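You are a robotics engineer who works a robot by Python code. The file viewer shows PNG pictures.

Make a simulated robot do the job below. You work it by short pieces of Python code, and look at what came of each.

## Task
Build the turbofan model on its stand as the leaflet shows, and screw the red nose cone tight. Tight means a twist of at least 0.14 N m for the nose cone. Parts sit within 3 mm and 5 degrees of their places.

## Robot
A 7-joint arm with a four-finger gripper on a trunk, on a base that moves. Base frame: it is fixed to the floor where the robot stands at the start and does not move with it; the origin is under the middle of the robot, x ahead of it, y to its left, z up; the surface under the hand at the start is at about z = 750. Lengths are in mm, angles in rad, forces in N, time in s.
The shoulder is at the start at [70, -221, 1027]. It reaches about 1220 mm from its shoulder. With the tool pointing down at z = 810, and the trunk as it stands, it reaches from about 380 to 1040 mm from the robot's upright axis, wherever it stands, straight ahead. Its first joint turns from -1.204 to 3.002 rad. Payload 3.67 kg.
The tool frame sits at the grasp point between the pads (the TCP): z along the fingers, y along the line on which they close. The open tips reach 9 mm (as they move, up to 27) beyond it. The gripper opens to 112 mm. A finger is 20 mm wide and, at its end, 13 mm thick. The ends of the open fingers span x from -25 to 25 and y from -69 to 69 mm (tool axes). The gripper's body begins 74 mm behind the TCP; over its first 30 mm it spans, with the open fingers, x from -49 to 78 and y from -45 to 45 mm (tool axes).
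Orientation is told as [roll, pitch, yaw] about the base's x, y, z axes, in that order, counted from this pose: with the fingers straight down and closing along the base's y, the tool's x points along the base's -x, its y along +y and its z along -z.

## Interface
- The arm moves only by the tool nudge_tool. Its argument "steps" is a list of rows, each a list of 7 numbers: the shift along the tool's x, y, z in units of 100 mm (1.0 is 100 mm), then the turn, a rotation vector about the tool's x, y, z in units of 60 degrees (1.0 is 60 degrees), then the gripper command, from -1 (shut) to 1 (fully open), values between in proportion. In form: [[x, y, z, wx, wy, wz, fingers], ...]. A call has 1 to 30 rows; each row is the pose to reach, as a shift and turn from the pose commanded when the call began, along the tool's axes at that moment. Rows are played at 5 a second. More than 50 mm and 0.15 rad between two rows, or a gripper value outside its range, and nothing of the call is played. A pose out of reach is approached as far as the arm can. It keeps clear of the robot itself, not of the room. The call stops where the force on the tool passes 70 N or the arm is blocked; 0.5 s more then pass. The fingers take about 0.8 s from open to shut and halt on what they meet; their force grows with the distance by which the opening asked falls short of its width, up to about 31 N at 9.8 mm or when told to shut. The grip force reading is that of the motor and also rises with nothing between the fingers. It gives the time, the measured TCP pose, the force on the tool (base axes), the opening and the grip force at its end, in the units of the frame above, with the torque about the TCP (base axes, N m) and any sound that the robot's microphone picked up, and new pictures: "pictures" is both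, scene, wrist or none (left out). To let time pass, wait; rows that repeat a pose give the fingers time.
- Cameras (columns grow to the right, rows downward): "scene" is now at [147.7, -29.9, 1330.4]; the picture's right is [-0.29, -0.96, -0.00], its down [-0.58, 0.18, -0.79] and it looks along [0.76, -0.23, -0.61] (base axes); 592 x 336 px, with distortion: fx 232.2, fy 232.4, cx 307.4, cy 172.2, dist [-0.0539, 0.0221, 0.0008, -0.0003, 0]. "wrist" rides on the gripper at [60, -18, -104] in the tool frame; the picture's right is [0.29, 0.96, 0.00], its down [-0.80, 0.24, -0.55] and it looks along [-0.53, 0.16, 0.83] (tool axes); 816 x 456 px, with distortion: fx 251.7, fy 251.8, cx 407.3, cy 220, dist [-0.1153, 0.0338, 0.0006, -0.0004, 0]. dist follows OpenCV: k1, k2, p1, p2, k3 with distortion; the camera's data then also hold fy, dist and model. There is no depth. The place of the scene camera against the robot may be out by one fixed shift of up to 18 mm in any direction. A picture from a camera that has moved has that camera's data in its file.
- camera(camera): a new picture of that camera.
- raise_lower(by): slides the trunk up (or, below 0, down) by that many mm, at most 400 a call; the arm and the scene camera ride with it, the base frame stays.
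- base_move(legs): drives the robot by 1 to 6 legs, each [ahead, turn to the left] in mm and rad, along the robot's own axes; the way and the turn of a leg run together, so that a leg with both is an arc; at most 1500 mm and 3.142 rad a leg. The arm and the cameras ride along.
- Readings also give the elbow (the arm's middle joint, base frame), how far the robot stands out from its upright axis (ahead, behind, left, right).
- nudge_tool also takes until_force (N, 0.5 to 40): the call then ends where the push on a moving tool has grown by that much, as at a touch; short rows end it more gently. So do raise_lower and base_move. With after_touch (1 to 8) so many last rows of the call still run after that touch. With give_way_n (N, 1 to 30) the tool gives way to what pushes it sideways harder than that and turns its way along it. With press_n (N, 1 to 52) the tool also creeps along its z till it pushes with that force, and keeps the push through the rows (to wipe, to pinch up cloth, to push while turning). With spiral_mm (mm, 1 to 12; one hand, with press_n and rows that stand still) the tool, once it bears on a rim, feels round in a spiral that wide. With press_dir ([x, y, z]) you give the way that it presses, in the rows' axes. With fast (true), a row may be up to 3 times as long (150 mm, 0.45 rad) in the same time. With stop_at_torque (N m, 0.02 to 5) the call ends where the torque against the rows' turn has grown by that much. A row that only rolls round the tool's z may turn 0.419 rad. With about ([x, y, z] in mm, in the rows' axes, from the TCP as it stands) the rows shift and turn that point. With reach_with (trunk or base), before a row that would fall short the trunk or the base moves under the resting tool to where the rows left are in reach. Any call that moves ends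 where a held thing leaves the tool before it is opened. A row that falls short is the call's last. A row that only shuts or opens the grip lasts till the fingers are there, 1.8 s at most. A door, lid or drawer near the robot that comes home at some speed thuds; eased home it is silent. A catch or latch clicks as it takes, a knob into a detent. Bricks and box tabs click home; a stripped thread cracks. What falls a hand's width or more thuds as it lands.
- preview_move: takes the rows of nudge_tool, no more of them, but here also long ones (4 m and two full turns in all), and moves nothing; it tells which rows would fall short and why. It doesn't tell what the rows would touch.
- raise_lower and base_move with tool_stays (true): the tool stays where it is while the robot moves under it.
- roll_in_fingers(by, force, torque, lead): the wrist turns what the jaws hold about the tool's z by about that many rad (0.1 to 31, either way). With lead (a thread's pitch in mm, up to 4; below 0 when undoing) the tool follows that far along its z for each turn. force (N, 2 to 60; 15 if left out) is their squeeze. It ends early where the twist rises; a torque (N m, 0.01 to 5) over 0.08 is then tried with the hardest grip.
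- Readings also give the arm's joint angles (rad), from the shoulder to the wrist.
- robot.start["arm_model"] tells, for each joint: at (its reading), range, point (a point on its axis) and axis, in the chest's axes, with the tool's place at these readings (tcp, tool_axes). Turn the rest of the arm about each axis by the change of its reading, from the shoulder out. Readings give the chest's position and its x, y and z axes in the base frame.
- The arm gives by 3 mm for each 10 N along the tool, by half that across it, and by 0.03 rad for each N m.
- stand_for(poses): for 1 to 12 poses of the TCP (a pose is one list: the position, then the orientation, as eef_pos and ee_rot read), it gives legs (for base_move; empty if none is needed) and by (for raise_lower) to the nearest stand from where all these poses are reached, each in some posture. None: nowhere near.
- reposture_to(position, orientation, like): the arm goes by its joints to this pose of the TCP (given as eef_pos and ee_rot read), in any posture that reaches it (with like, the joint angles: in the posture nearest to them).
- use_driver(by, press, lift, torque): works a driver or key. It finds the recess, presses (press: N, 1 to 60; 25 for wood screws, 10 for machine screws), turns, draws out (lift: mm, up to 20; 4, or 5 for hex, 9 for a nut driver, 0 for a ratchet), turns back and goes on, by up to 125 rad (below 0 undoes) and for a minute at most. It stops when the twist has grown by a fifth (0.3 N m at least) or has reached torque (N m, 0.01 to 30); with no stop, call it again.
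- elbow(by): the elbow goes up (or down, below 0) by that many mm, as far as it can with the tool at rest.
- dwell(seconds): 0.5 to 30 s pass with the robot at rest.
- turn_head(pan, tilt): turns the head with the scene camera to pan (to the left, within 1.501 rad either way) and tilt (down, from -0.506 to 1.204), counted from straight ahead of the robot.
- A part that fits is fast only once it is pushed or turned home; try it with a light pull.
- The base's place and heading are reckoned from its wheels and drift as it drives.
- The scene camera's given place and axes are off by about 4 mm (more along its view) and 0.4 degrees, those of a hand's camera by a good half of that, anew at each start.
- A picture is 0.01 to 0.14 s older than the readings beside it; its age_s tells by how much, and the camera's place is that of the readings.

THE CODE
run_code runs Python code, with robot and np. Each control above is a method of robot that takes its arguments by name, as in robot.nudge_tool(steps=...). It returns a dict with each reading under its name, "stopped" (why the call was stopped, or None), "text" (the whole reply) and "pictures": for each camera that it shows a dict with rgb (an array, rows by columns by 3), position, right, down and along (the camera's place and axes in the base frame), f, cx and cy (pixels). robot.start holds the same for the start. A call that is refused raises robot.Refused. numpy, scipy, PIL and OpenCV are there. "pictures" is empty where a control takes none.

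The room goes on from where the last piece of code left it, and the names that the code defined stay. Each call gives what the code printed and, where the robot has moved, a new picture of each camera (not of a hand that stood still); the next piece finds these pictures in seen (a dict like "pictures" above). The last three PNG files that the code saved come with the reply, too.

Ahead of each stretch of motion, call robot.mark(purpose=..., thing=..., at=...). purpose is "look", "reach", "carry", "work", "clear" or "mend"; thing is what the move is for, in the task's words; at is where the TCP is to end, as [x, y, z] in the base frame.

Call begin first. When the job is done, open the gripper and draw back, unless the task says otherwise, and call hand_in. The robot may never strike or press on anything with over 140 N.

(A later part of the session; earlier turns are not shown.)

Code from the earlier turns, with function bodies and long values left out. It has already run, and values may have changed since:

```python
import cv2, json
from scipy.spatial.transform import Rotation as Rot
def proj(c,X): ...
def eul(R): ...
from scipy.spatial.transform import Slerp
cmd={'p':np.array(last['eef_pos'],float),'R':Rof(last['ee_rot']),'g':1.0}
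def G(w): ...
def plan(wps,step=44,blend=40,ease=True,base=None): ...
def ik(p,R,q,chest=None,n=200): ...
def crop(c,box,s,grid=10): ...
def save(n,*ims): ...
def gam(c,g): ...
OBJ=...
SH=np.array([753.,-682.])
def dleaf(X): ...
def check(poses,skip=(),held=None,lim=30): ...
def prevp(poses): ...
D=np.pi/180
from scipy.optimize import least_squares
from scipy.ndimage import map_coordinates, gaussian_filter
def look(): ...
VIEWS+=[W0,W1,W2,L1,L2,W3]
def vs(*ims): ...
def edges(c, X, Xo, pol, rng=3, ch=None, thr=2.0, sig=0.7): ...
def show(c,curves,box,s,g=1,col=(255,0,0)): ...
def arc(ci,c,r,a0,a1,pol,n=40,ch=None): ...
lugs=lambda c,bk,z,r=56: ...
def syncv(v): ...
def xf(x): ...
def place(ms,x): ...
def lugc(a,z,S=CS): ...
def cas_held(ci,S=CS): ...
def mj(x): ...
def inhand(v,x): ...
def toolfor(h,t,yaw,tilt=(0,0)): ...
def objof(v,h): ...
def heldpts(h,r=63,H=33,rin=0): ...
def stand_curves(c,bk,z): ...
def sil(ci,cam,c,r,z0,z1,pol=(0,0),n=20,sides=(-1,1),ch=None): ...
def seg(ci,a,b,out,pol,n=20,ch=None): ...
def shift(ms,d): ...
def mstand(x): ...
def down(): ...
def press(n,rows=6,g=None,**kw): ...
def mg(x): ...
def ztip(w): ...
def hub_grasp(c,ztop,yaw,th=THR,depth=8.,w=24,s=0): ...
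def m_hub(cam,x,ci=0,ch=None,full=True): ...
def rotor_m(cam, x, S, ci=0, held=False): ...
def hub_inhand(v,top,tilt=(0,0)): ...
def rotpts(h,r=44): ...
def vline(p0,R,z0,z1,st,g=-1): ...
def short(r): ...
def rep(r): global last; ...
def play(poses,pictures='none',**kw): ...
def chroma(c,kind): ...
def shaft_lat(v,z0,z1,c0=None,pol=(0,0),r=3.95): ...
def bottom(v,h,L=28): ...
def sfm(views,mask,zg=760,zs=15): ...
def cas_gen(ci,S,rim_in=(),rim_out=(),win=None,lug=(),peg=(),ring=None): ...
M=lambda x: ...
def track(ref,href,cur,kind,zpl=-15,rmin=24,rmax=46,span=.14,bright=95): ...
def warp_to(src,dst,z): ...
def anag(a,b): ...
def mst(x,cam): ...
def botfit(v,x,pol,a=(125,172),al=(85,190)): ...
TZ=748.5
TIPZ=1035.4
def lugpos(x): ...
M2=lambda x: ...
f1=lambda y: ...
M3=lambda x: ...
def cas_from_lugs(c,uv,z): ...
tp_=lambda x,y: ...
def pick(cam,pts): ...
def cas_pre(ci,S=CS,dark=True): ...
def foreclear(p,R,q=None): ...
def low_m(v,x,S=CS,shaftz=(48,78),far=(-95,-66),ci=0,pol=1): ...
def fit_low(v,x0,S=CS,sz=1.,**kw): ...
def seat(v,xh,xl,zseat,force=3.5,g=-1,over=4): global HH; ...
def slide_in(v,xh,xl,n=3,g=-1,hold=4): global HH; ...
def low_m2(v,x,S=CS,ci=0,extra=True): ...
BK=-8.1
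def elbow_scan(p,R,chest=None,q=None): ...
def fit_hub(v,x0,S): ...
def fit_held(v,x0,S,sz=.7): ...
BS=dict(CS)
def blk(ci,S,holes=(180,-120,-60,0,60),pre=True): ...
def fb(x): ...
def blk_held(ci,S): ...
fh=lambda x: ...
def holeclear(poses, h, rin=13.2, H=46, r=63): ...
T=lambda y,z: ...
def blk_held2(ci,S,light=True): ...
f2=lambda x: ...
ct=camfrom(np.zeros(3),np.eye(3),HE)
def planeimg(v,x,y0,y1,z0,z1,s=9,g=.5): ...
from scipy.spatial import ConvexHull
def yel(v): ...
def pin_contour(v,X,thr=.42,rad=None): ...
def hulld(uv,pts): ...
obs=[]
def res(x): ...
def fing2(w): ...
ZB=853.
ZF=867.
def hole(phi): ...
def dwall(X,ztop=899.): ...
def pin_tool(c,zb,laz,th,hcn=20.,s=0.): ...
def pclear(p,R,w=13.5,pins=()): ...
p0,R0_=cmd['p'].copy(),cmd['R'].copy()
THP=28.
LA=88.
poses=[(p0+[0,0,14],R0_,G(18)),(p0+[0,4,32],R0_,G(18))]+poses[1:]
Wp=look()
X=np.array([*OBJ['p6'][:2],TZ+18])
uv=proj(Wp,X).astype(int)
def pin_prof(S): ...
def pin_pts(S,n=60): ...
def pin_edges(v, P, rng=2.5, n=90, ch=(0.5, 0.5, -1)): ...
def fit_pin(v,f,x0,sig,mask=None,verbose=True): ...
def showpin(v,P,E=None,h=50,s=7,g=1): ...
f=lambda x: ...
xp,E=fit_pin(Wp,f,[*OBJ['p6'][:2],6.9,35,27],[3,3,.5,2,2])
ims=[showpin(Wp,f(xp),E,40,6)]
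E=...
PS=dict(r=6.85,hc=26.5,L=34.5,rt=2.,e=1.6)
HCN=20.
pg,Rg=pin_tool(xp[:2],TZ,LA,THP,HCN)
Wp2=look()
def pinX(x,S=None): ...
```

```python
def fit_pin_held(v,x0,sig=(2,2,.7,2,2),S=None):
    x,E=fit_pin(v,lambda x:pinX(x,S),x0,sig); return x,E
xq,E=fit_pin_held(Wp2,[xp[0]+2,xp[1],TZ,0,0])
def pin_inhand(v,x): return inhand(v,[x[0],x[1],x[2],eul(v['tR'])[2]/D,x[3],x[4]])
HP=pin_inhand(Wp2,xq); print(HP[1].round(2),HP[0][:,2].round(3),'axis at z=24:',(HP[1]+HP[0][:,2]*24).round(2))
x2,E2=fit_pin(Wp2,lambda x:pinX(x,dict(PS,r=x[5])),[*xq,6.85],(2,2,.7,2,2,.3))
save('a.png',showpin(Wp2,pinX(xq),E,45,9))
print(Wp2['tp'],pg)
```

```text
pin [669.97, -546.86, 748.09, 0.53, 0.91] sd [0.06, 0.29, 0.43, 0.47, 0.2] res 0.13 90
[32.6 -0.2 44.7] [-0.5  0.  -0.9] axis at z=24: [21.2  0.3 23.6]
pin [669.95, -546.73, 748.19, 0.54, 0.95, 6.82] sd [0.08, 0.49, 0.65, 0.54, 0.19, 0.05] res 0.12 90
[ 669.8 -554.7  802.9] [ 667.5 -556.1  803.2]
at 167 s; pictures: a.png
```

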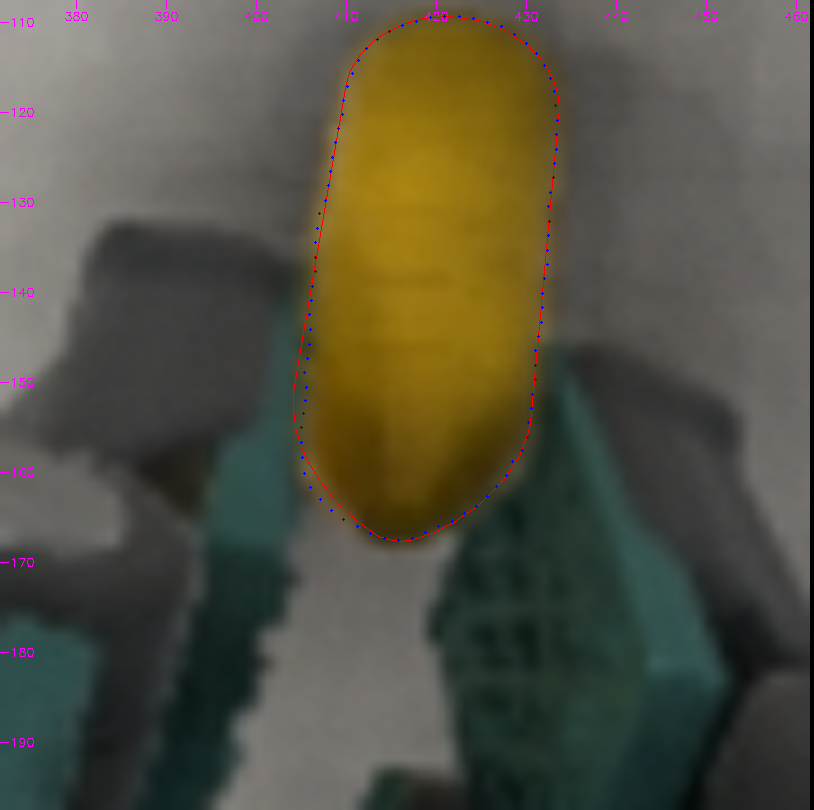

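```python
syncv(Wp2); p0,R0_=cmd['p'].copy(),cmd['R'].copy()
HP=pin_inhand(Wp2,[xq[0],xq[1],xq[2],.3,.6])
def ev(az): return np.array([np.cos(az*D),np.sin(az*D),0])
def pinpose(h,xy,z,laz): return toolfor(h,[xy[0],xy[1],z],laz-180)
laz=BK+180
pA,RA=pinpose(HP,hole(180)+24*ev(laz)[:2],ZF+9,laz)
pm,Rm=pinpose(HP,(676,-585),850,112)
pn,Rn=pinpose(HP,(684,-655),ZF+18,160)
wps=[(p0+[0,0,45],R0_,-1,25),(pm,Rm,-1,40),(pn,Rn,-1,25),(pA,RA,-1,0)]
poses=plan(wps,step=42)
hp=pin_pts(PS,12)@HP[0].T+HP[1]
check(poses,held=hp,lim=60); prevp(poses)
def foreall(poses):
    q=np.array(last['joint angles']); o=[]
    for p,R,g in poses:
        q,e,pts=ik(p,R,q); o.append(round(dleaf(np.linspace(pts[3],pts[5],30)).min()-48))
    print('forearm',o,'q end',q.round(2).tolist())
foreall(poses)
for q in poses[-4:]: print((q[0]+q[1]@HP[1]).round(),pclear(q[0],q[1],13.6))
```

```text
clear: {'leaf': (30, 9.3), 'table': (23, 0.0), 'shaft': (9, 13.0), 'stack': (-15, 13.0)} wrist-shoulder 643 708 rows 14
every row is in reach
forearm [65, 76, 77, 79, 80, 79, 77, 77, 79, 81, 85, 88, 92, 93] q end [2.55, 1.07, -0.08, 1.72, -1.46, -0.38, 0.53]
[ 683. -650.  882.] {'wall': 29.4, 'shF': 37.5, 'shB': 63.6, 'floor': 47.6, 'leaf': 30.3, 'room': 165.6}
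[ 690. -662.  882.] {'wall': 27.6, 'shF': 26.5, 'shB': 52.6, 'floor': 42.1, 'leaf': 40.0, 'room': 157.7}
[ 700. -673.  878.] {'wall': 23.3, 'shF': 14.8, 'shB': 40.3, 'floor': 32.7, 'leaf': 54.5, 'room': 147.3}
[ 705. -677.  876.] {'wall': 21.8, 'shF': 10.4, 'shB': 35.3, 'floor': 29.5, 'leaf': 61.2, 'room': 142.8}
at 167 s; pictures: scene, wrist
```

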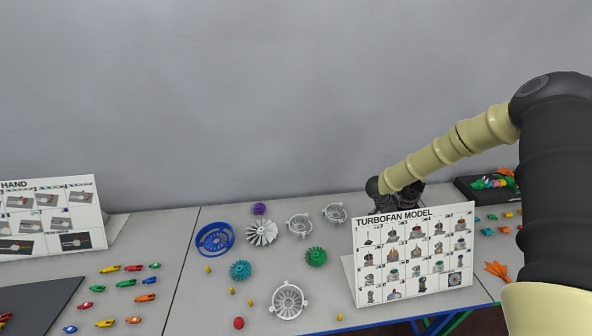

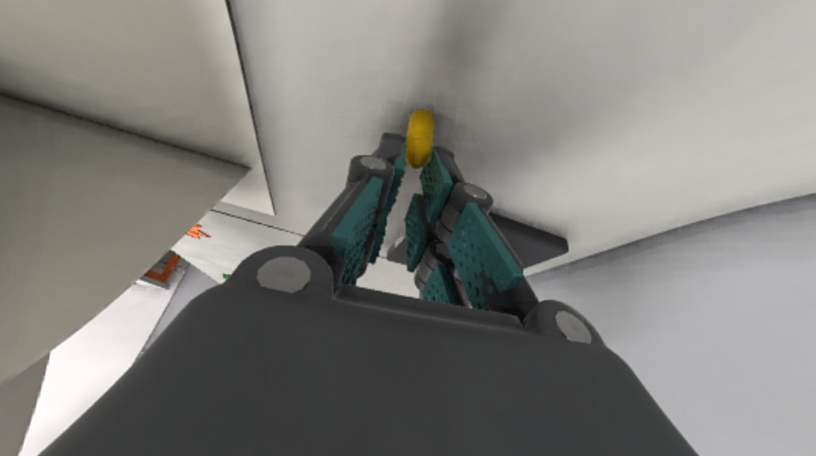

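```python
robot.mark(purpose='carry',thing='yellow pin',at=[float(v) for v in pinpose(HP,hole(180),ZF-5,laz)[0]])
r=play(poses)
Wp3=look(); x0=objof(Wp3,HP); print(x0.round(2))
xq3,E=fit_pin_held(Wp3,[*x0[:3],*x0[4:]],sig=(1,1,.5,1,1)); print(pin_inhand(Wp3,xq3)[1].round(2))
def blk_all(ci,S=BS):
    H=S['H']
    o=[arc(ci,(0,0,H),S['ri'],-125,125,0,60),arc(ci,(0,0,H),S['ro'],-125,125,0,60),arc(ci,(0,0,S['zf']),S['r1'],0,360,0,30),arc(ci,(0,0,S['zf']),45.8,125,235,0,30),arc(ci,(0,0,6),S['ro'],125,235,0,30)]
    for a in range(0,360,60): o.append(arc(ci,(S['RH']*np.cos(a*D),S['RH']*np.sin(a*D),S['zf']),S['rh'],0,360,1,24))
    for l in(0,110,-110): o+=[arc(ci,lugc(l,H,S),S['rl'],0,360,0,20),arc(ci,lugc(l,H+S['hp'],S),S['rp'],0,360,0,10)]
    return o
save('a.png',show(Wp3,[m[1] for m in place(blk_all(0),[*SH,ZB,BK,0,0])],(290,60,540,290),5,.5))
```

```text
t 170.9 pos [711.4, -674.3, 932.1] F [0.1, -0.4, 0.2] mF None T [-0.02, -0.02, -0.01] w 13.6 gf 30.5 q7 0.55 elbz 1431.8 
[ 704.  -672.3  878.    -8.    -0.1   -0.3]
pin [702.07, -672.33, 879.7, -0.23, -0.07] sd [0.4, 0.05, 0.58, 0.2, 0.58] res 0.21 87
[33.5 -0.4 42.4]
at 171 s; pictures: scene, wrist, a.png
```

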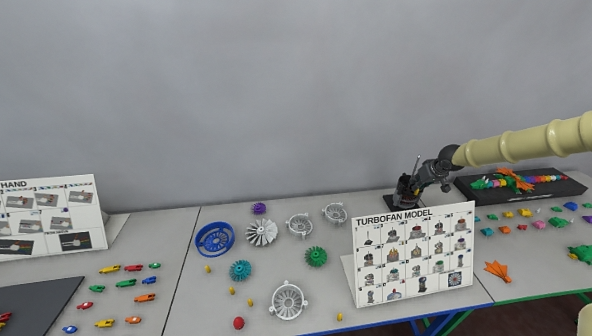

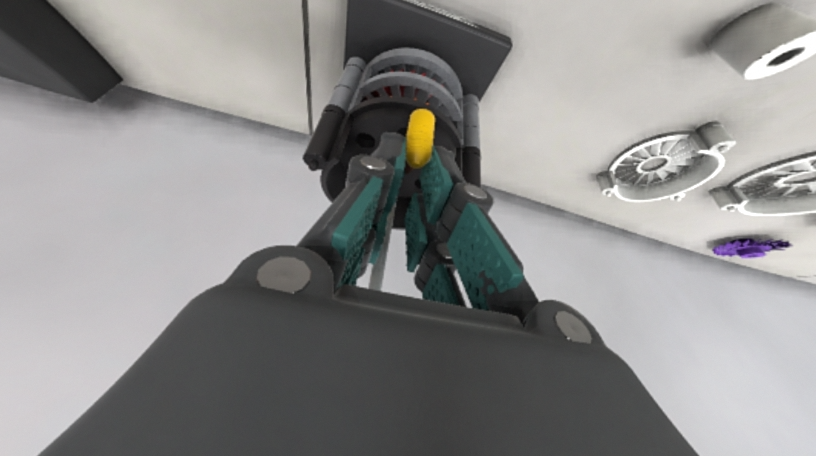

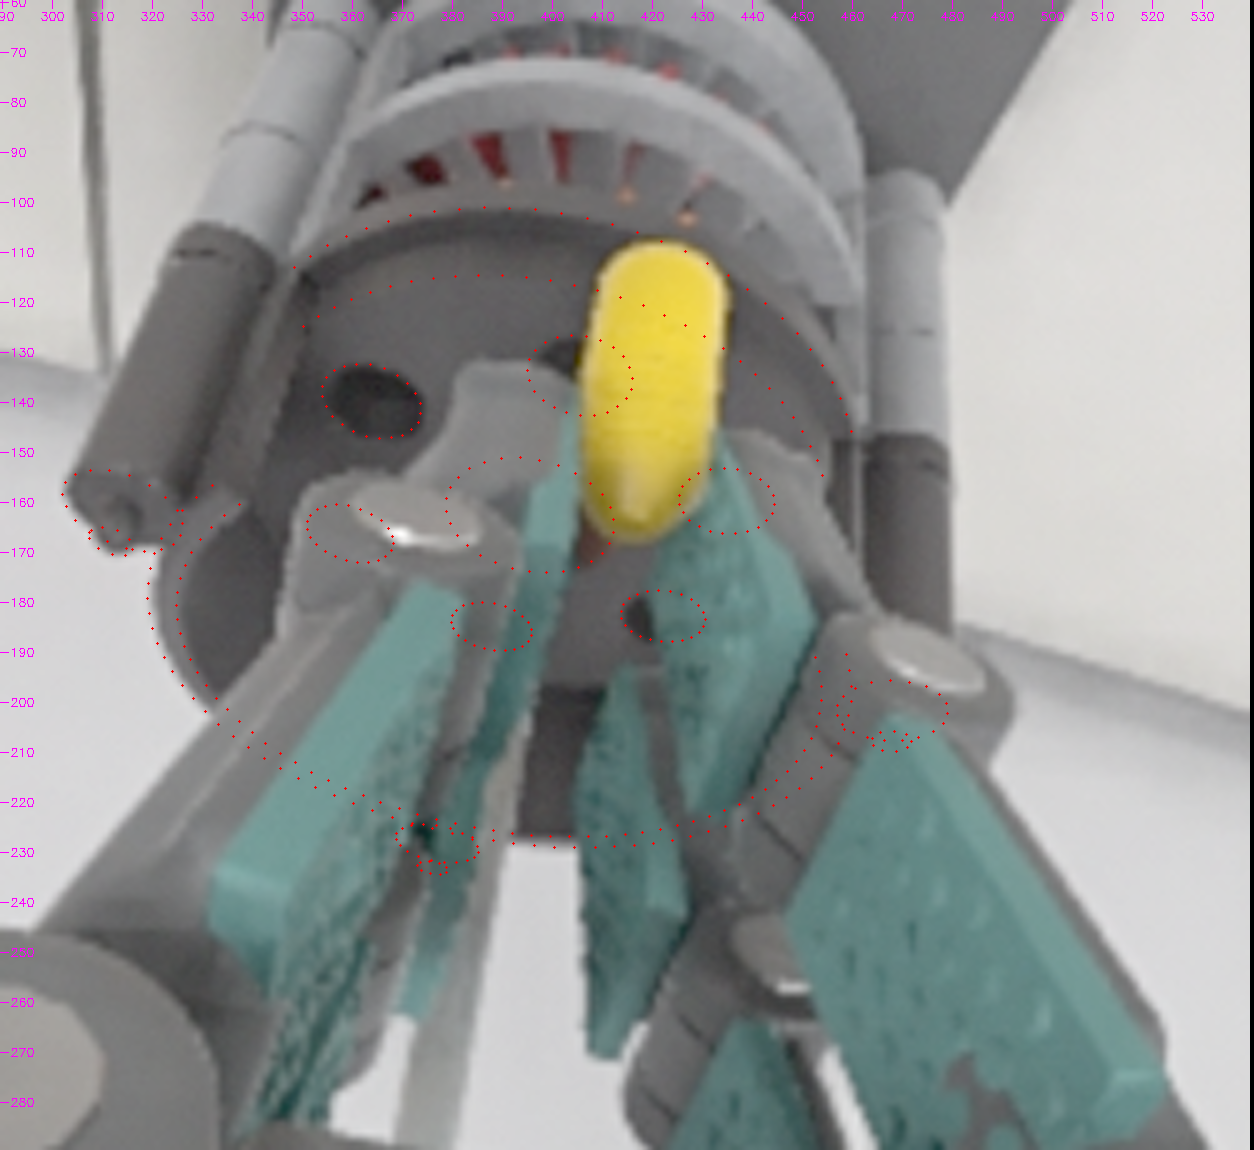

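```python
PLACED=[]
def handmask(w,extra=None):
    M=np.zeros((456,816),np.uint8); F=fing2(w); n=len(F)//4
    for i in range(4):
        P=F[i*n:(i+1)*n]
        for k in (P[:,2]>=-18.1)&(abs(P[:,1])<=w/2+12.6),(P[:,2]<-12)&(P[:,2]>-28),(P[:,2]<-23):
            uv=proj(ct,P[k]); cv2.fillConvexPoly(M,cv2.convexHull(uv.astype(np.int32)),1)
    cv2.fillPoly(M,[np.array([(40,456),(195,293),(225,280),(245,252),(285,242),(325,255),(337,284),(520,312),(545,296),(590,305),(605,345),(700,456)],np.int32)],1)
    if extra is not None: cv2.fillConvexPoly(M,cv2.convexHull(proj(ct,extra).astype(np.int32)),1)
    return cv2.dilate(M,np.ones((7,7),np.uint8))
def solid_blk(X):
    # X in base frame; True inside the stack's solids
    d=X[...,:2]-SH; r=np.hypot(d[...,0],d[...,1]); ph=(np.arctan2(d[...,1],d[...,0])/D-BK+180)%360-180; z=X[...,2]
    o=((r>46.1)&(r<49.6)&(abs(ph)<126)&(z<898.6)&(z>793))|((r<45.5)&(r>13.6)&(z<866.5)&(z>853.5))|((r<49.6)&(z<858.6)&(z>853.4))|((r<5)&(z<TIPZ))
    for l in(0,110,-110):
        c=SH+55.7*ev(BK+l)[:2]; o|=(np.hypot(X[...,0]-c[0],X[...,1]-c[1])<7.3)&(z<898.6)&(z>793)
    for a in PLACED:
        c=hole(a); o|=(np.hypot(X[...,0]-c[0],X[...,1]-c[1])<8)&(z<PINTOP)&(z>860)
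    return o
PINTOP=893.
def visible(v,X,M,solid=solid_blk):
    d=v['position']-X; d/=np.linalg.norm(d,axis=1,keepdims=True)
    occ=solid(X[:,None]+d[:,None]*np.arange(1.5,130,1.)[None,:,None]).any(1)
    uv=proj(v,X).reshape(-1,2); ins=(uv[:,0]>3)&(uv[:,0]<812)&(uv[:,1]>3)&(uv[:,1]<452); u=np.clip(uv.round().astype(int),0,[815,455])
    return ins&~occ&(M[u[:,1],u[:,0]]==0)
def blk_model(v,x,S=BS):
    H=S['H']; R,t=xf(x)
    o=[arc(0,(0,0,H),S['ro'],-100,100,0,70),arc(0,(0,0,H),S['ri'],-122,122,0,70),arc(0,(0,0,0),S['ro'],130,230,1,30),arc(0,(0,0,S['zf']),S['r1'],0,360,0,24)]
    for a in range(-120,181,60):
        if a not in PLACED: o.append(arc(0,(S['RH']*np.cos(a*D),S['RH']*np.sin(a*D),S['zf']),S['rh'],0,360,1,36))
    for l in(0,110,-110): o.append(arc(0,lugc(l,H,S),7.9,l-110,l+110,0,20))
    o=place(o,x)
    for l in(110,-110): o+=sil(0,v,(R@lugc(l,20,S)+t)[:2],7.95,x[2]+8,x[2]+42,(1,1),14)
    o+=sil(0,v,x[:2],3.95,872,960,(0,0),30)
    return o
def fit_vis(v,model,x0,sig,M,solid=solid_blk,g=.5,rngs=(3,2,1.5)):
    vg=gam(v,g); m0=model(v,np.array(x0,float)); K=[visible(v,m[1],M,solid) for m in m0]; x=np.array(x0,float)
    for rg in rngs:
        E=[edges(vg,m[1],m[2],m[3],rg,m[4],thr=3) for m in model(v,x)]
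        def res(y): return np.concatenate([((proj(v,m[1])-e[0])*e[1]).sum(1)[e[2]&k]/.4 for m,e,k in zip(model(v,y),E,K)]+[(y-x0)/np.array(sig)])
        s=least_squares(res,x,loss='cauchy',f_scale=1.2); x=s.x
    print('fit',x.round(2).tolist(),'sd',np.sqrt(np.diag(np.linalg.pinv(s.jac.T@s.jac))).round(2).tolist(),'res',round(np.median(abs(s.fun))*.4,2),'n',len(s.fun))
    return x,[m[1][k&e[2]] for m,e,k in zip(model(v,x),E,K) if (k&e[2]).sum()>1]
MP=handmask(13.6,pin_pts(PS)@HP[0].T+HP[1])
xc,cur=fit_vis(Wp3,blk_model,[*SH,ZB,BK,0,0],[1.5,1.5,1,.5,.3,.3],MP)
save('a.png',show(Wp3,cur,(290,60,540,290),5,.5))
```

```text
fit [759.26, -684.1, 853.03, -8.41, -0.06, 0.21] sd [0.17, 0.08, 0.16, 0.18, 0.18, 0.24] res 0.22 n 128
at 171 s; pictures: a.png
```

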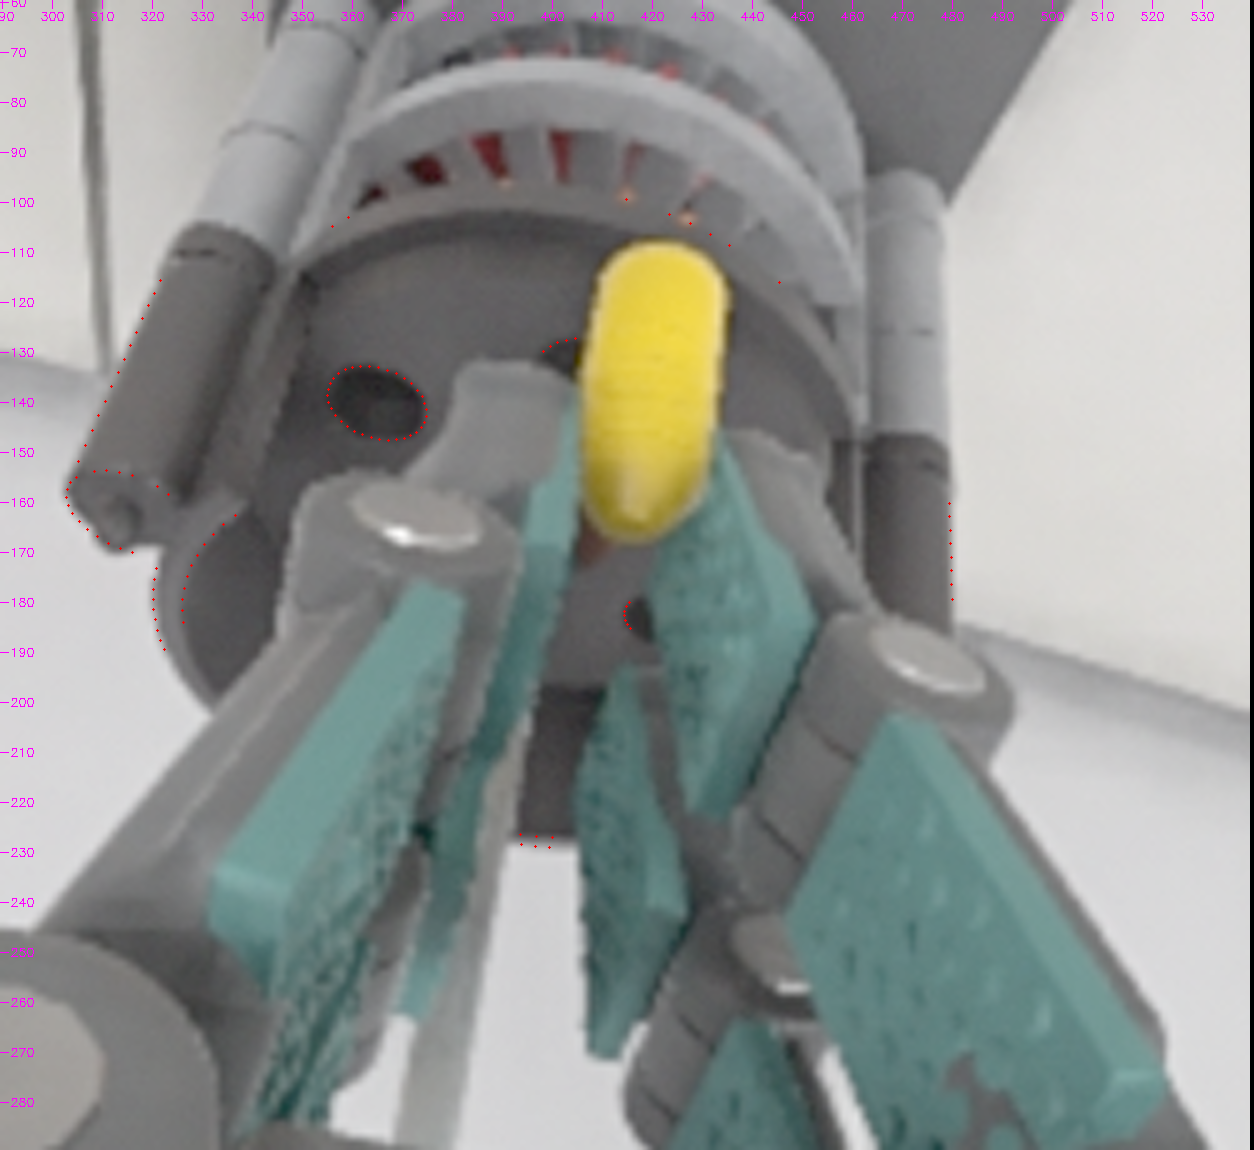

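```python
def holeof(xc,phi): R,t=xf(xc); return R@np.array([31.05*np.cos(phi*D),31.05*np.sin(phi*D),14.])+t
syncv(Wp3); hc_=holeof(xc,180); e=ev(laz)
T=lambda u,z:(*pinpose(HP,hc_+e*u,hc_[2]+z,laz),-1)
r=play([T(21,8),T(13,6),T(4,4),T(0,3)])
Wp4=look(); x0=objof(Wp4,HP)
xc4,cur=fit_vis(Wp4,blk_model,xc,[1.5,1.5,1,.4,.3,.3],MP)
def perr(v,h,xc,phi,laz):
    b=objof(v,h); d=b[:3]-holeof(xc,phi); e=ev(laz); print('pin-hole: u %.2f lat %.2f z %.2f tilt'%(d@e,d@np.array([-e[1],e[0],0]),d[2]),b[4:].round(1)); return d
d=perr(Wp4,HP,xc4,180,laz)
P=pin_pts(PS)@HP[0].T+HP[1]
save('a.png',show(Wp4,cur,(300,30,520,250),5,.5))
```

```text
t 172.1 pos [736.7, -684.1, 922.8] F [0.8, 2.1, 0.0] mF None T [0.04, 0.02, 0.07] w 13.6 gf 30.7 q7 0.459 elbz 1417.6 
fit [759.95, -685.02, 852.93, -8.36, -0.61, -0.9] sd [0.12, 0.07, 0.14, 0.16, 0.16, 0.22] res 0.24 n 143
pin-hole: u 0.45 lat 1.32 z 1.95 tilt [0.3 0.2]
at 172 s; pictures: scene, wrist, a.png
```

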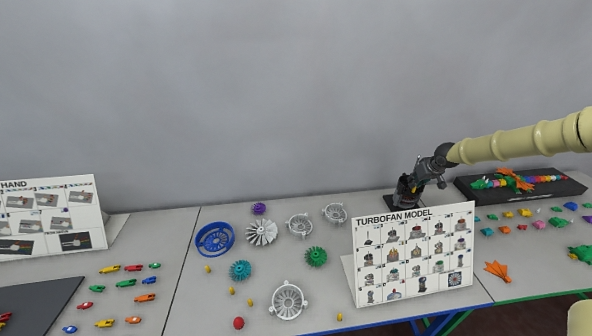

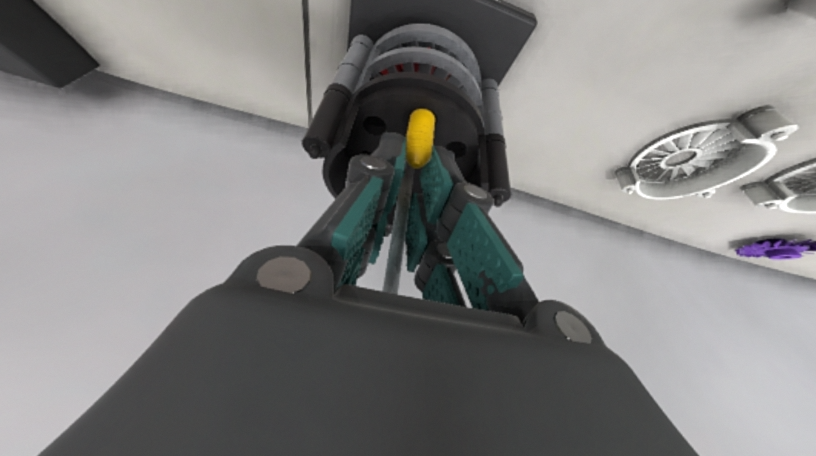

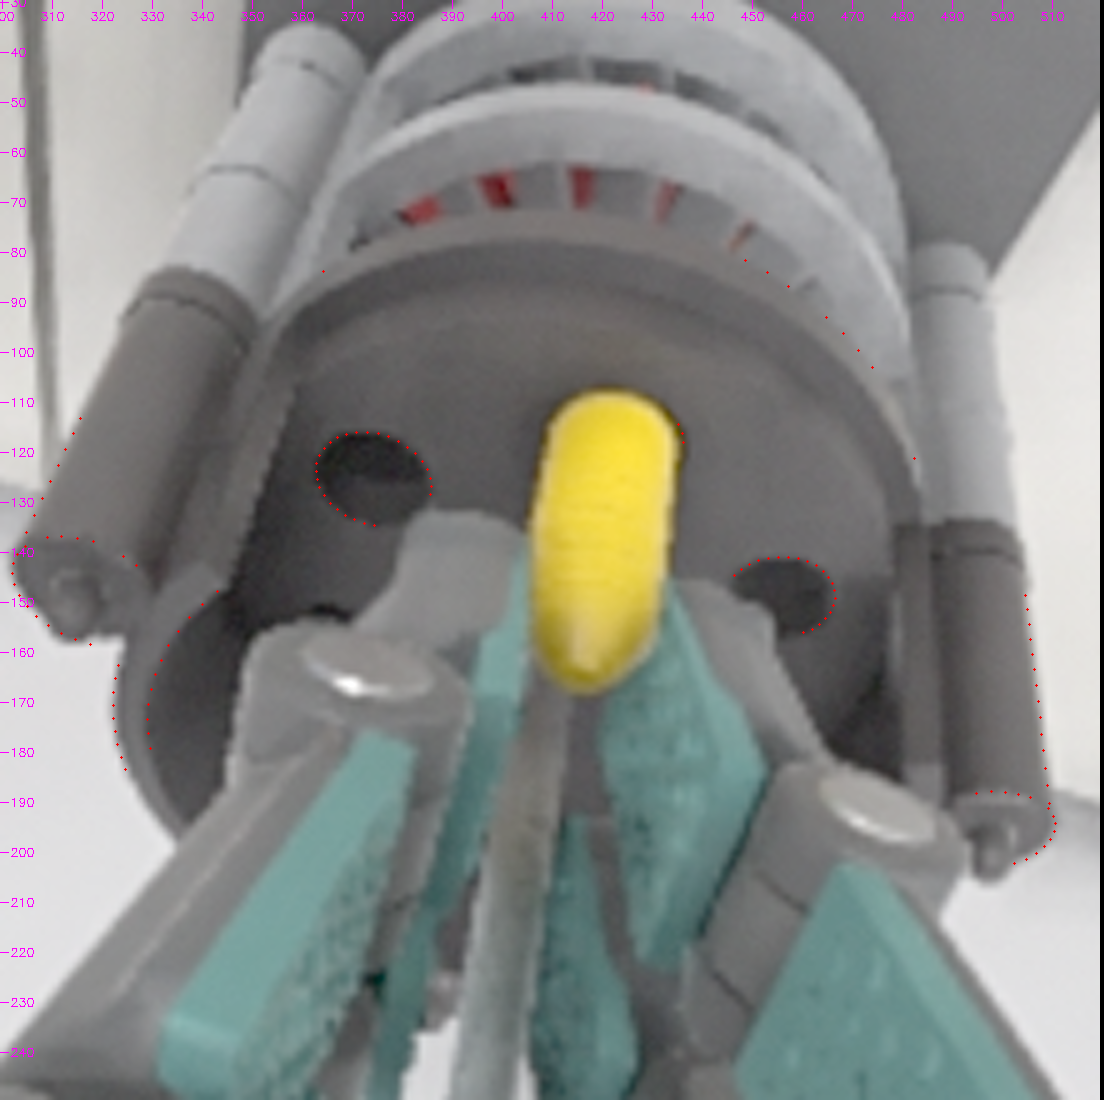

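```python
syncv(Wp4); p1=cmd['p']-np.r_[d[:2],0]; R1=cmd['R'].copy(); z0=d[2]
r=play([(p1,R1,-1),(p1,R1,-1)]+vline(p1,R1,z0,-7,1.5),until_force=2.5)
Wp5=look()
xc5,cur=fit_vis(Wp5,blk_model,xc,[1.5,1.5,1,.4,.3,.3],MP); d=perr(Wp5,HP,xc5,180,laz)
save('a.png',crop(gam(Wp5,.5),(380,85,460,185),9),crop(gam(Wp4,.5),(380,85,460,185),9))
```

```text
t 173.9 pos [737.8, -683.0, 919.7] F [-0.1, 0.1, 0.5] mF None T [0.0, 0.02, 0.0] w 13.6 gf 30.9 q7 0.466 elbz 1416.8 STOP stopped in row 7: the force on the tool changed by as much as was asked; the commanded pose now lies on the ro
fit [759.43, -685.07, 852.73, -8.09, -0.44, -0.27] sd [0.11, 0.07, 0.13, 0.17, 0.16, 0.21] res 0.24 n 140
pin-hole: u -1.18 lat 0.70 z -1.04 tilt [0.3 0.3]
at 174 s; pictures: scene, wrist, a.png
```

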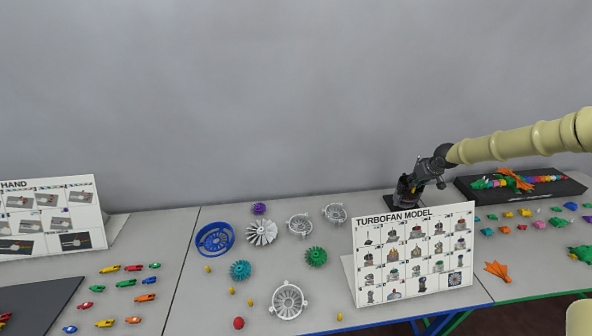

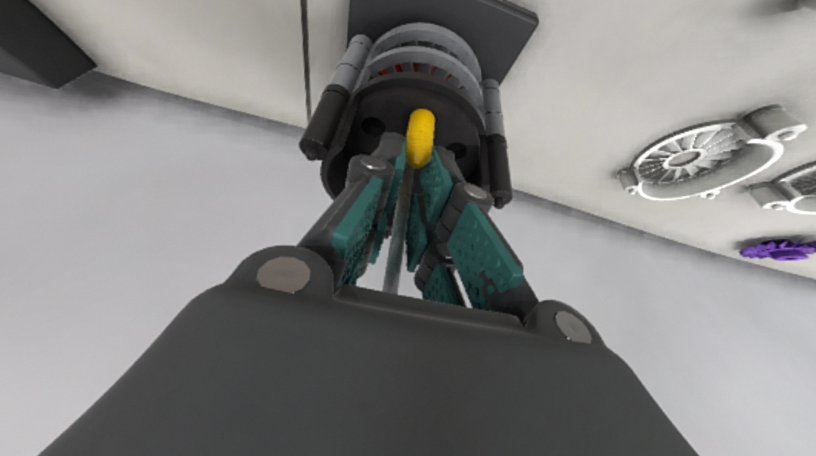

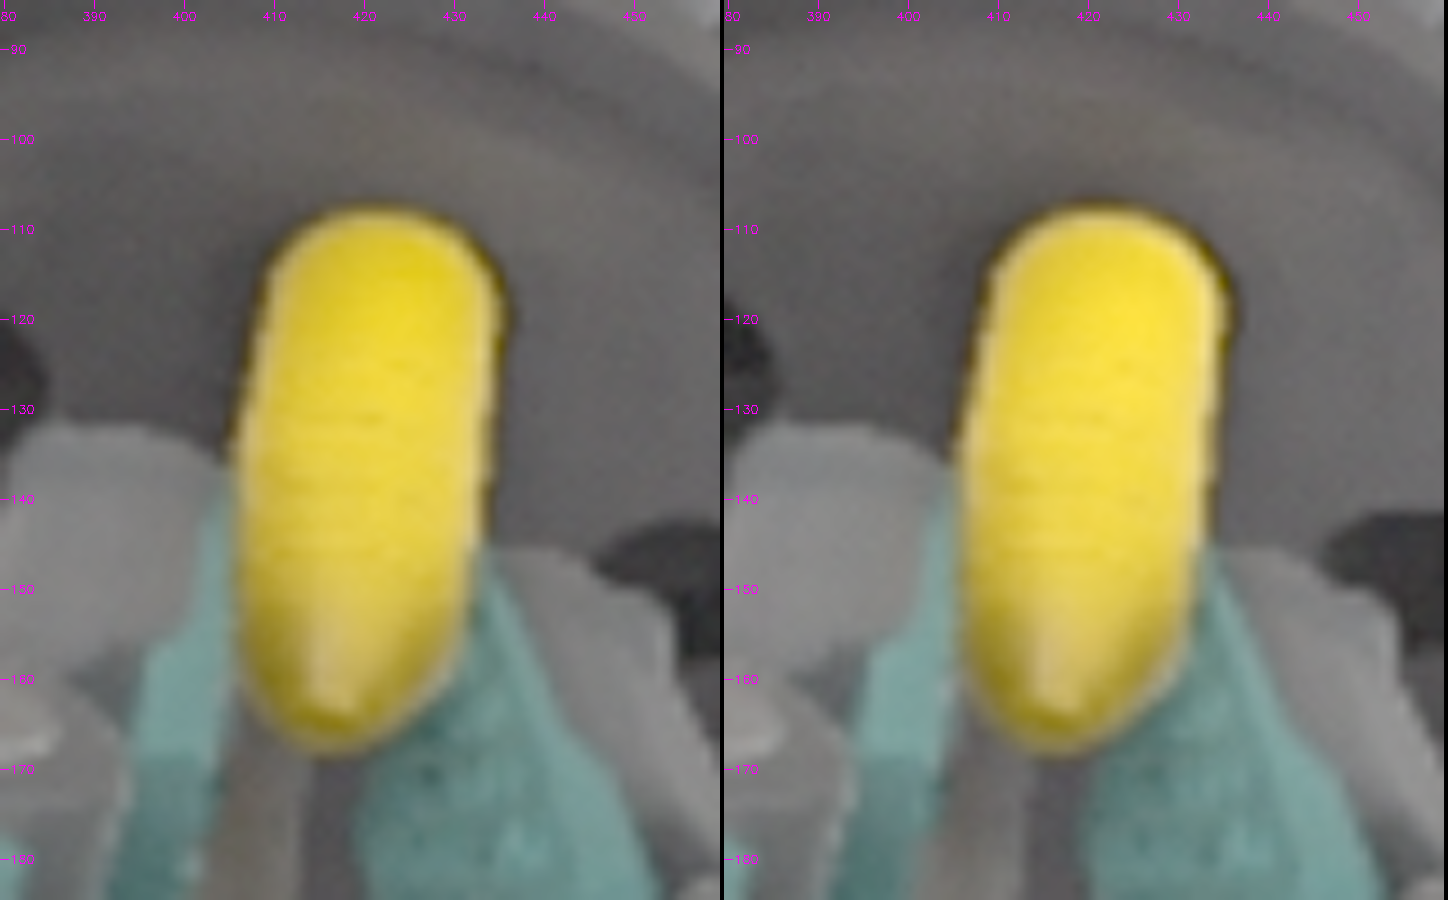

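```python
robot.mark(purpose='work',thing='yellow pin',at=[float(v) for v in Wp5['tp']+[0,0,-10]])
r=press(3,rows=2,spiral_mm=2); print(r['text'][-700:-380])
Wp6=look()
xc6,cur=fit_vis(Wp6,blk_model,xc,[1.5,1.5,1,.4,.3,.3],MP); d=perr(Wp6,HP,xc6,180,laz)
save('a.png',crop(gam(Wp6,.5),(380,85,460,185),9),crop(gam(Wp5,.5),(380,85,460,185),9))
```

```text
t 176.9 pos [736.6, -681.8, 912.0] F [-0.2, 0.5, 0.2] mF [0.61, 0.48, 1.44] T [0.02, 0.02, 0.0] w 13.6 gf 30.5 q7 0.475 elbz 1414.3 STOP stopped in row 2: it sank and bears again, or is held from two sides; the commanded pose is now the measured o
    {'the tool went since the first touch': [0.4, -0.2, -6.5]}
5, 0.2]
mean force: [0.61, 0.48, 1.44]
ft_torque: [0.02, 0.02, 0.0]
grip_width: 13.6
finger_force: 30.5
joint angles: [2.435, 1.061, 0.017, 1.648, -1.4, -0.379, 0.475]
elbow: [264.9, -674.1, 1414.3]
joints allow a turn about the tool's z of: [4.712, -3.491]
the tool went since the first touch: [0.4, -0.2, -6.5]
trunk t
fit [757.91, -684.05, 852.2, -8.11, -0.21, 0.22] sd [0.12, 0.08, 0.17, 0.2, 0.16, 0.19] res 0.2 n 106
pin-hole: u -1.63 lat 0.07 z -8.81 tilt [0.3 0.3]
at 177 s; pictures: scene, wrist, a.png
```

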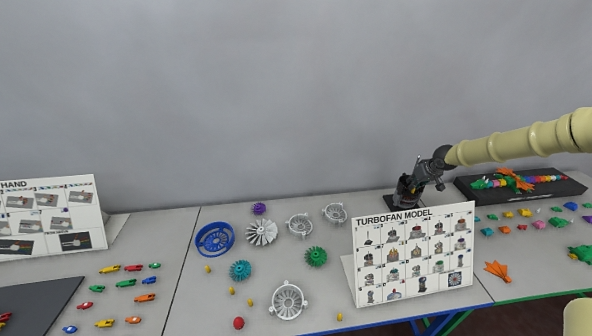

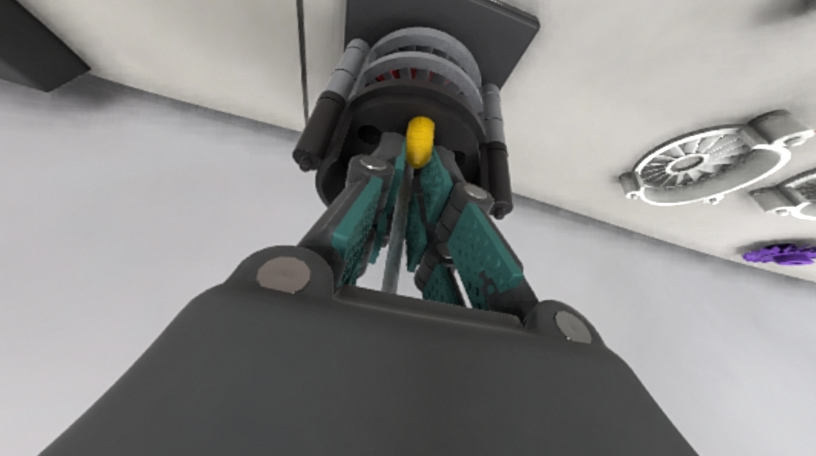

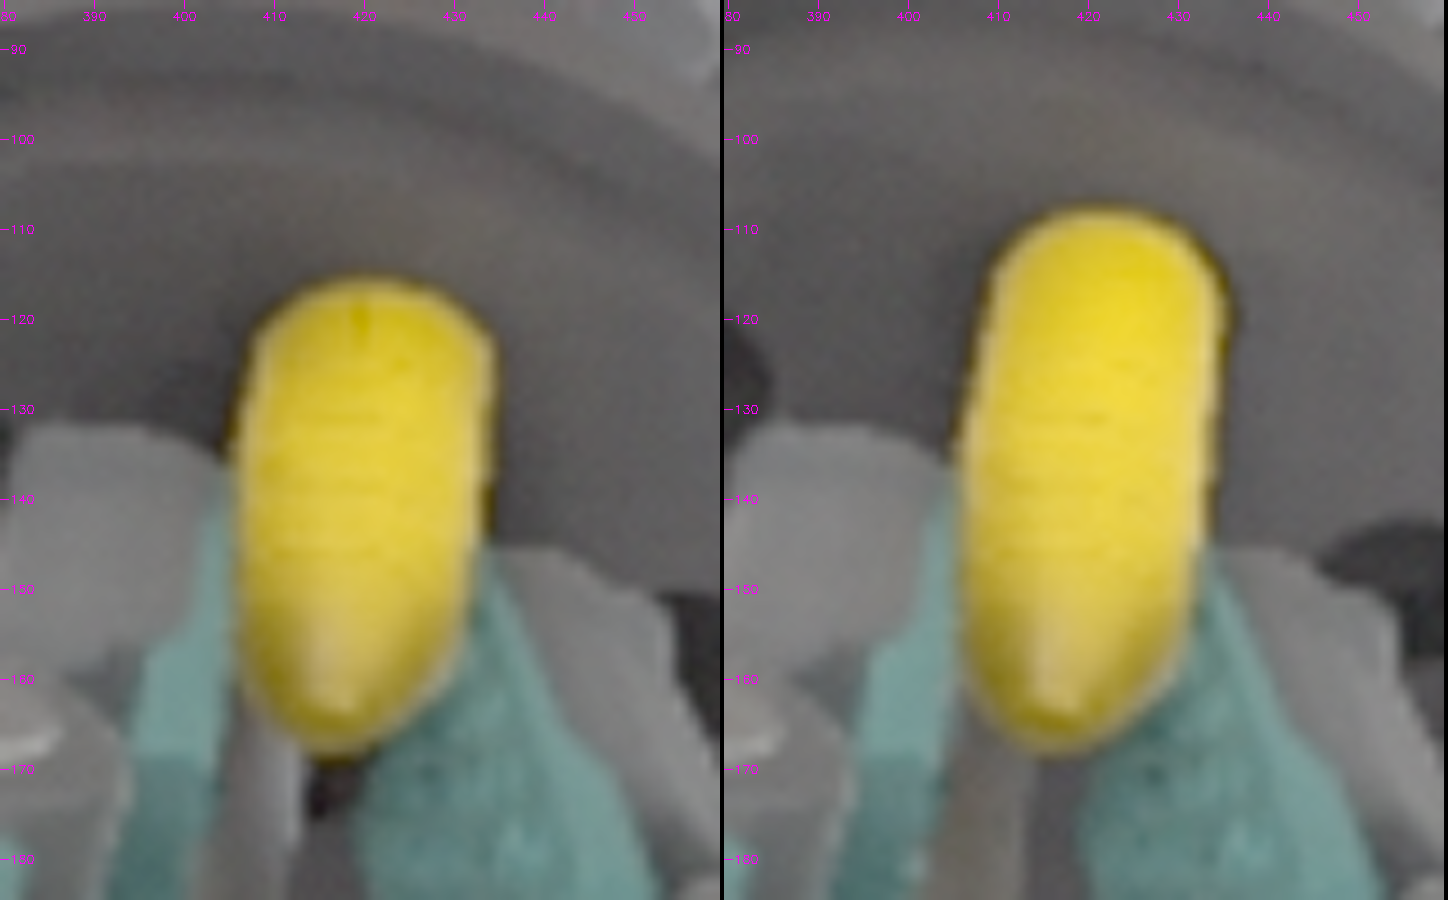

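```python
r=press(10,rows=4); print([l for l in r['text'].split('\n') if 'sound' in l or 'heard' in l or 'click' in l])
Wp7=look()
xc7,cur=fit_vis(Wp7,blk_model,xc6,[1.5,1.5,1,.4,.3,.3],MP); d=perr(Wp7,HP,xc7,180,laz)
save('a.png',crop(gam(Wp7,.5),(380,85,460,185),9),crop(gam(Wp6,.5),(380,85,460,185),9))
```

```text
t 177.9 pos [736.4, -681.6, 911.8] F [0.2, -1.9, 10.3] mF [0.17, -0.06, 8.72] T [-0.08, 0.08, -0.01] w 13.6 gf 30.5 q7 0.478 elbz 1415.9 
[]
fit [758.23, -684.6, 852.48, -7.81, -0.44, -0.75] sd [0.12, 0.07, 0.13, 0.18, 0.15, 0.2] res 0.23 n 126
pin-hole: u -1.62 lat -0.05 z -8.46 tilt [0.  0.1]
at 178 s; pictures: scene, wrist, a.png
```

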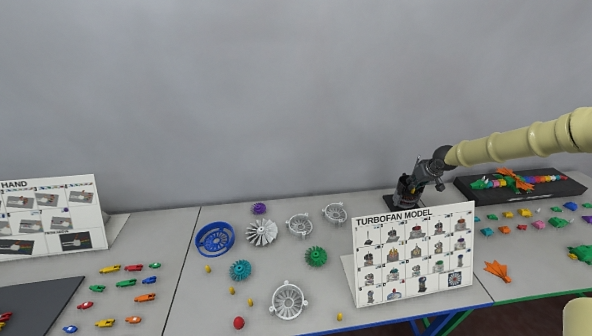

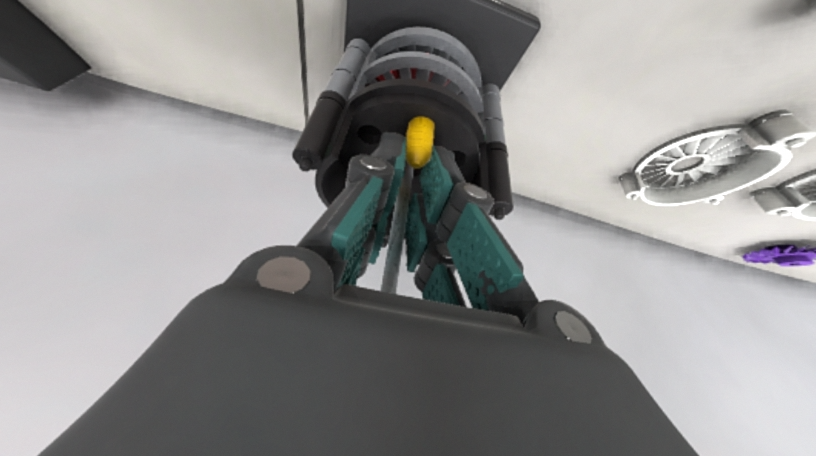

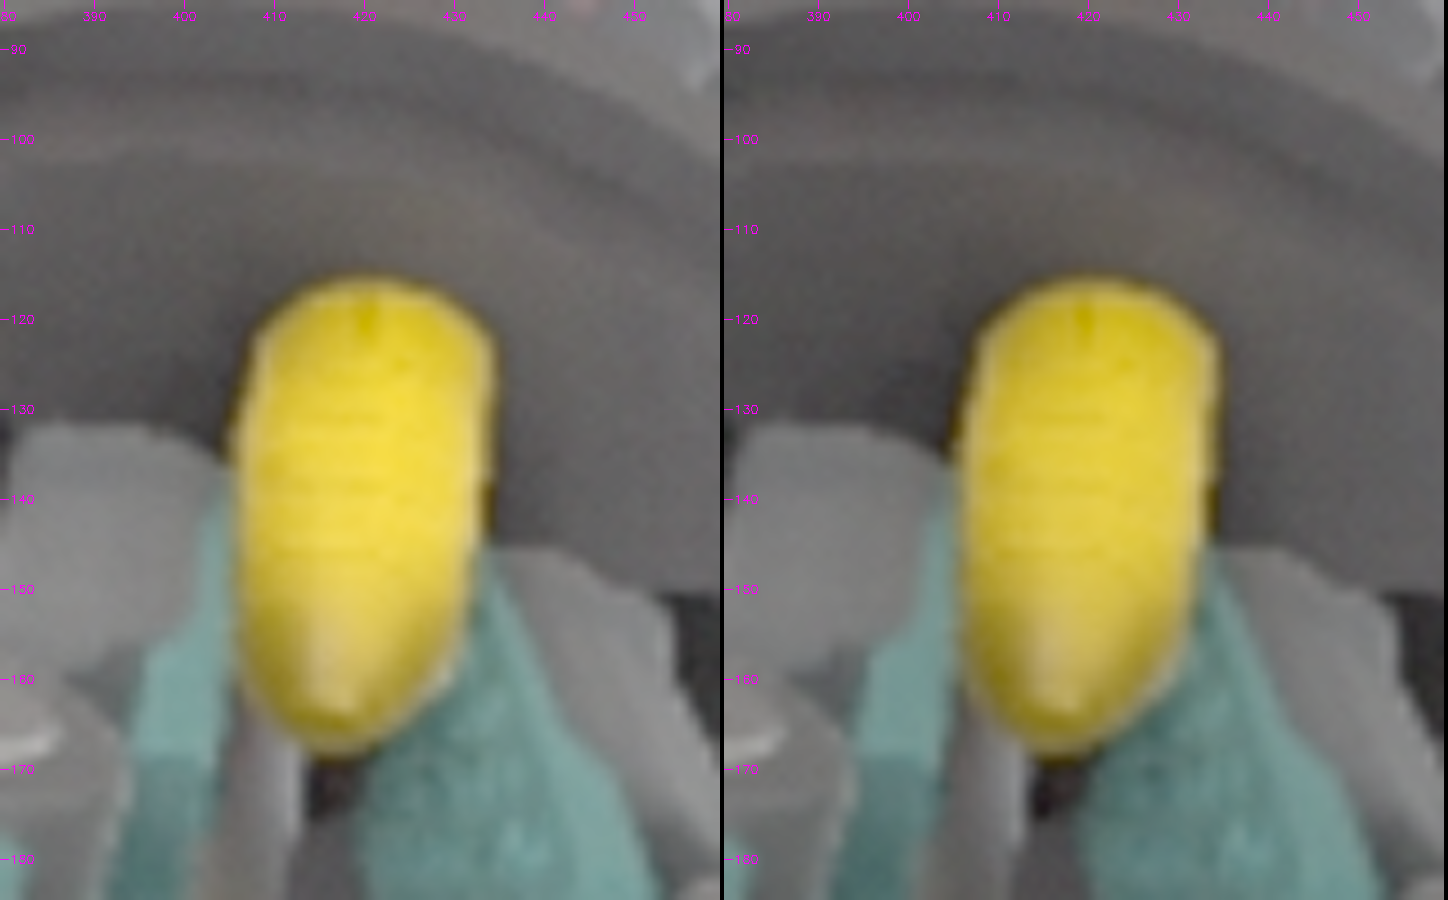

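```python
PLACED.append(180); PINTOP=894.
b=objof(Wp7,HP); HPt=pin_inhand(Wp7,[*(b[:3]+ev(laz)*1.62+[0,0,.75]),0,0]); print('true in hand',HPt[1].round(2))
for v in(Wp2,Wp3,Wp4,Wp5):
    b=objof(v,HPt); x,E=fit_pin(v,lambda x:pinX([b[0],b[1],b[2],x[3],x[4]],dict(PS,r=x[0],hc=x[1],L=x[2])),[6.9,26.5,34.5,b[4],b[5]],[.5,2,2,1,.3])
TC={}
def synct(): cmd['p'],cmd['R']=TC['p'].copy(),TC['R'].copy()
_play=play
def play(poses,**kw):
    p0,R0_=cmd['p'].copy(),cmd['R'].copy(); r=_play(poses,**kw)
    if r['stopped'] or 'press_n' in kw or not TC: TC.update(p=cmd['p'].copy(),R=cmd['R'].copy())
    else:
        TC['p']=TC['p']+TC['R']@R0_.T@(cmd['p']-p0); TC['R']=TC['R']@R0_.T@cmd['R']
    return r
syncv(Wp7); TC.update(p=cmd['p'].copy(),R=cmd['R'].copy()); p0,R0_=cmd['p'].copy(),cmd['R'].copy()
for LA in(80,95,110):
    pg,Rg=pin_tool(OBJ['p5'],TZ,LA,THP,HCN); check([(pg,Rg,G(26))],skip=('p5',),lim=70); foreclear(pg,Rg)
LA=95.; pg,Rg=pin_tool(OBJ['p5'],TZ,LA,THP,HCN); ppre=pg+[0,0,32]
sl=Slerp([0,1],Rot.from_matrix([R0_,Rg])); e=ev(laz)
wps=[(p0+e*8+[0,0,22],R0_,G(21),10),(p0+e*34+[0,0,36],R0_,G(22),14),(np.array([690,-600,950.]),sl(.45).as_matrix(),G(24),40),(ppre+[16,-30,60],sl(.92).as_matrix(),G(26),30),(ppre,Rg,G(26),0)]
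poses=plan(wps,step=42,base=dict(p=p0,R=R0_,g=G(21)))
check(poses,lim=45); prevp(poses); foreall(poses)
for q in poses[:4]: print(q[0].round(),pclear(q[0],q[1],w=(q[2]+1)*56,pins=[180]))
```

```text
true in hand [33.7 -0.2 43.3]
pin [6.86, 24.73, 31.33, 10.75, 1.59] sd [0.05, 0.34, 0.25, 0.85, 0.18] res 0.36 90
pin [6.97, 24.58, 33.02, -0.15, 5.55] sd [0.05, 0.38, 0.36, 0.12, 0.97] res 0.22 87
pin [6.93, 24.53, 32.92, 0.13, 6.41] sd [0.04, 0.35, 0.33, 0.11, 0.91] res 0.14 89
pin [6.91, 24.52, 32.99, 0.08, 6.26] sd [0.05, 0.36, 0.34, 0.12, 0.91] res 0.14 90
clear: {'leaf': (42, 0.0), 'table': (19, 0.0), 'whiteR': (69, 0.0), 'sleeve': (7, 0.0)} wrist-shoulder 632 632 rows 1
forearm-leaflet predicted 24 elbow [ 453.5 -550.4 1369.8]
clear: {'leaf': (18, 0.0), 'table': (19, 0.0), 'sleeve': (-3, 0.0)} wrist-shoulder 610 610 rows 1
forearm-leaflet predicted 3 elbow [ 443.4 -562.4 1368.3]
clear: {'leaf': (-2, 0.0), 'table': (19, 0.0), 'sleeve': (-5, 0.0)} wrist-shoulder 589 589 rows 1
forearm-leaflet predicted -18 elbow [ 428.7 -579.1 1364.5]
clear: {'leaf': (15, 13.0), 'shaft': (6, 0.0), 'stack': (-7, 0.0), 'p5': (16, 13.0), 'sleeve': (18, 13.0)} wrist-shoulder 589 722 rows 14
every row is in reach
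forearm [105, 100, 99, 98, 99, 99, 94, 83, 73, 64, 55, 37, 21, 15] q end [2.1, 0.63, 0.3, 2.01, -1.8, -1.01, 2.76]
[ 727. -681.  933.] {'wall': 16.2, 'shF': 6.2, 'shB': 19.8, 'floor': 30.6, 'leaf': 76.1, 'room': 127.3, 'pin180': 12.6}
[ 702. -671.  949.] {'wall': 35.1, 'shF': 21.8, 'shB': 46.9, 'floor': 50.0, 'leaf': 46.5, 'room': 153.6, 'pin180': 37.2}
[ 699. -655.  949.] {'wall': 33.1, 'shF': 27.9, 'shB': 54.1, 'floor': 53.3, 'leaf': 39.2, 'room': 156.7, 'pin180': 40.8}
[ 696. -639.  949.] {'wall': 33.7, 'shF': 37.7, 'shB': 63.8, 'floor': 58.3, 'leaf': 34.2, 'room': 160.0, 'pin180': 46.4}
at 178 s; pictures: scene, wrist
```

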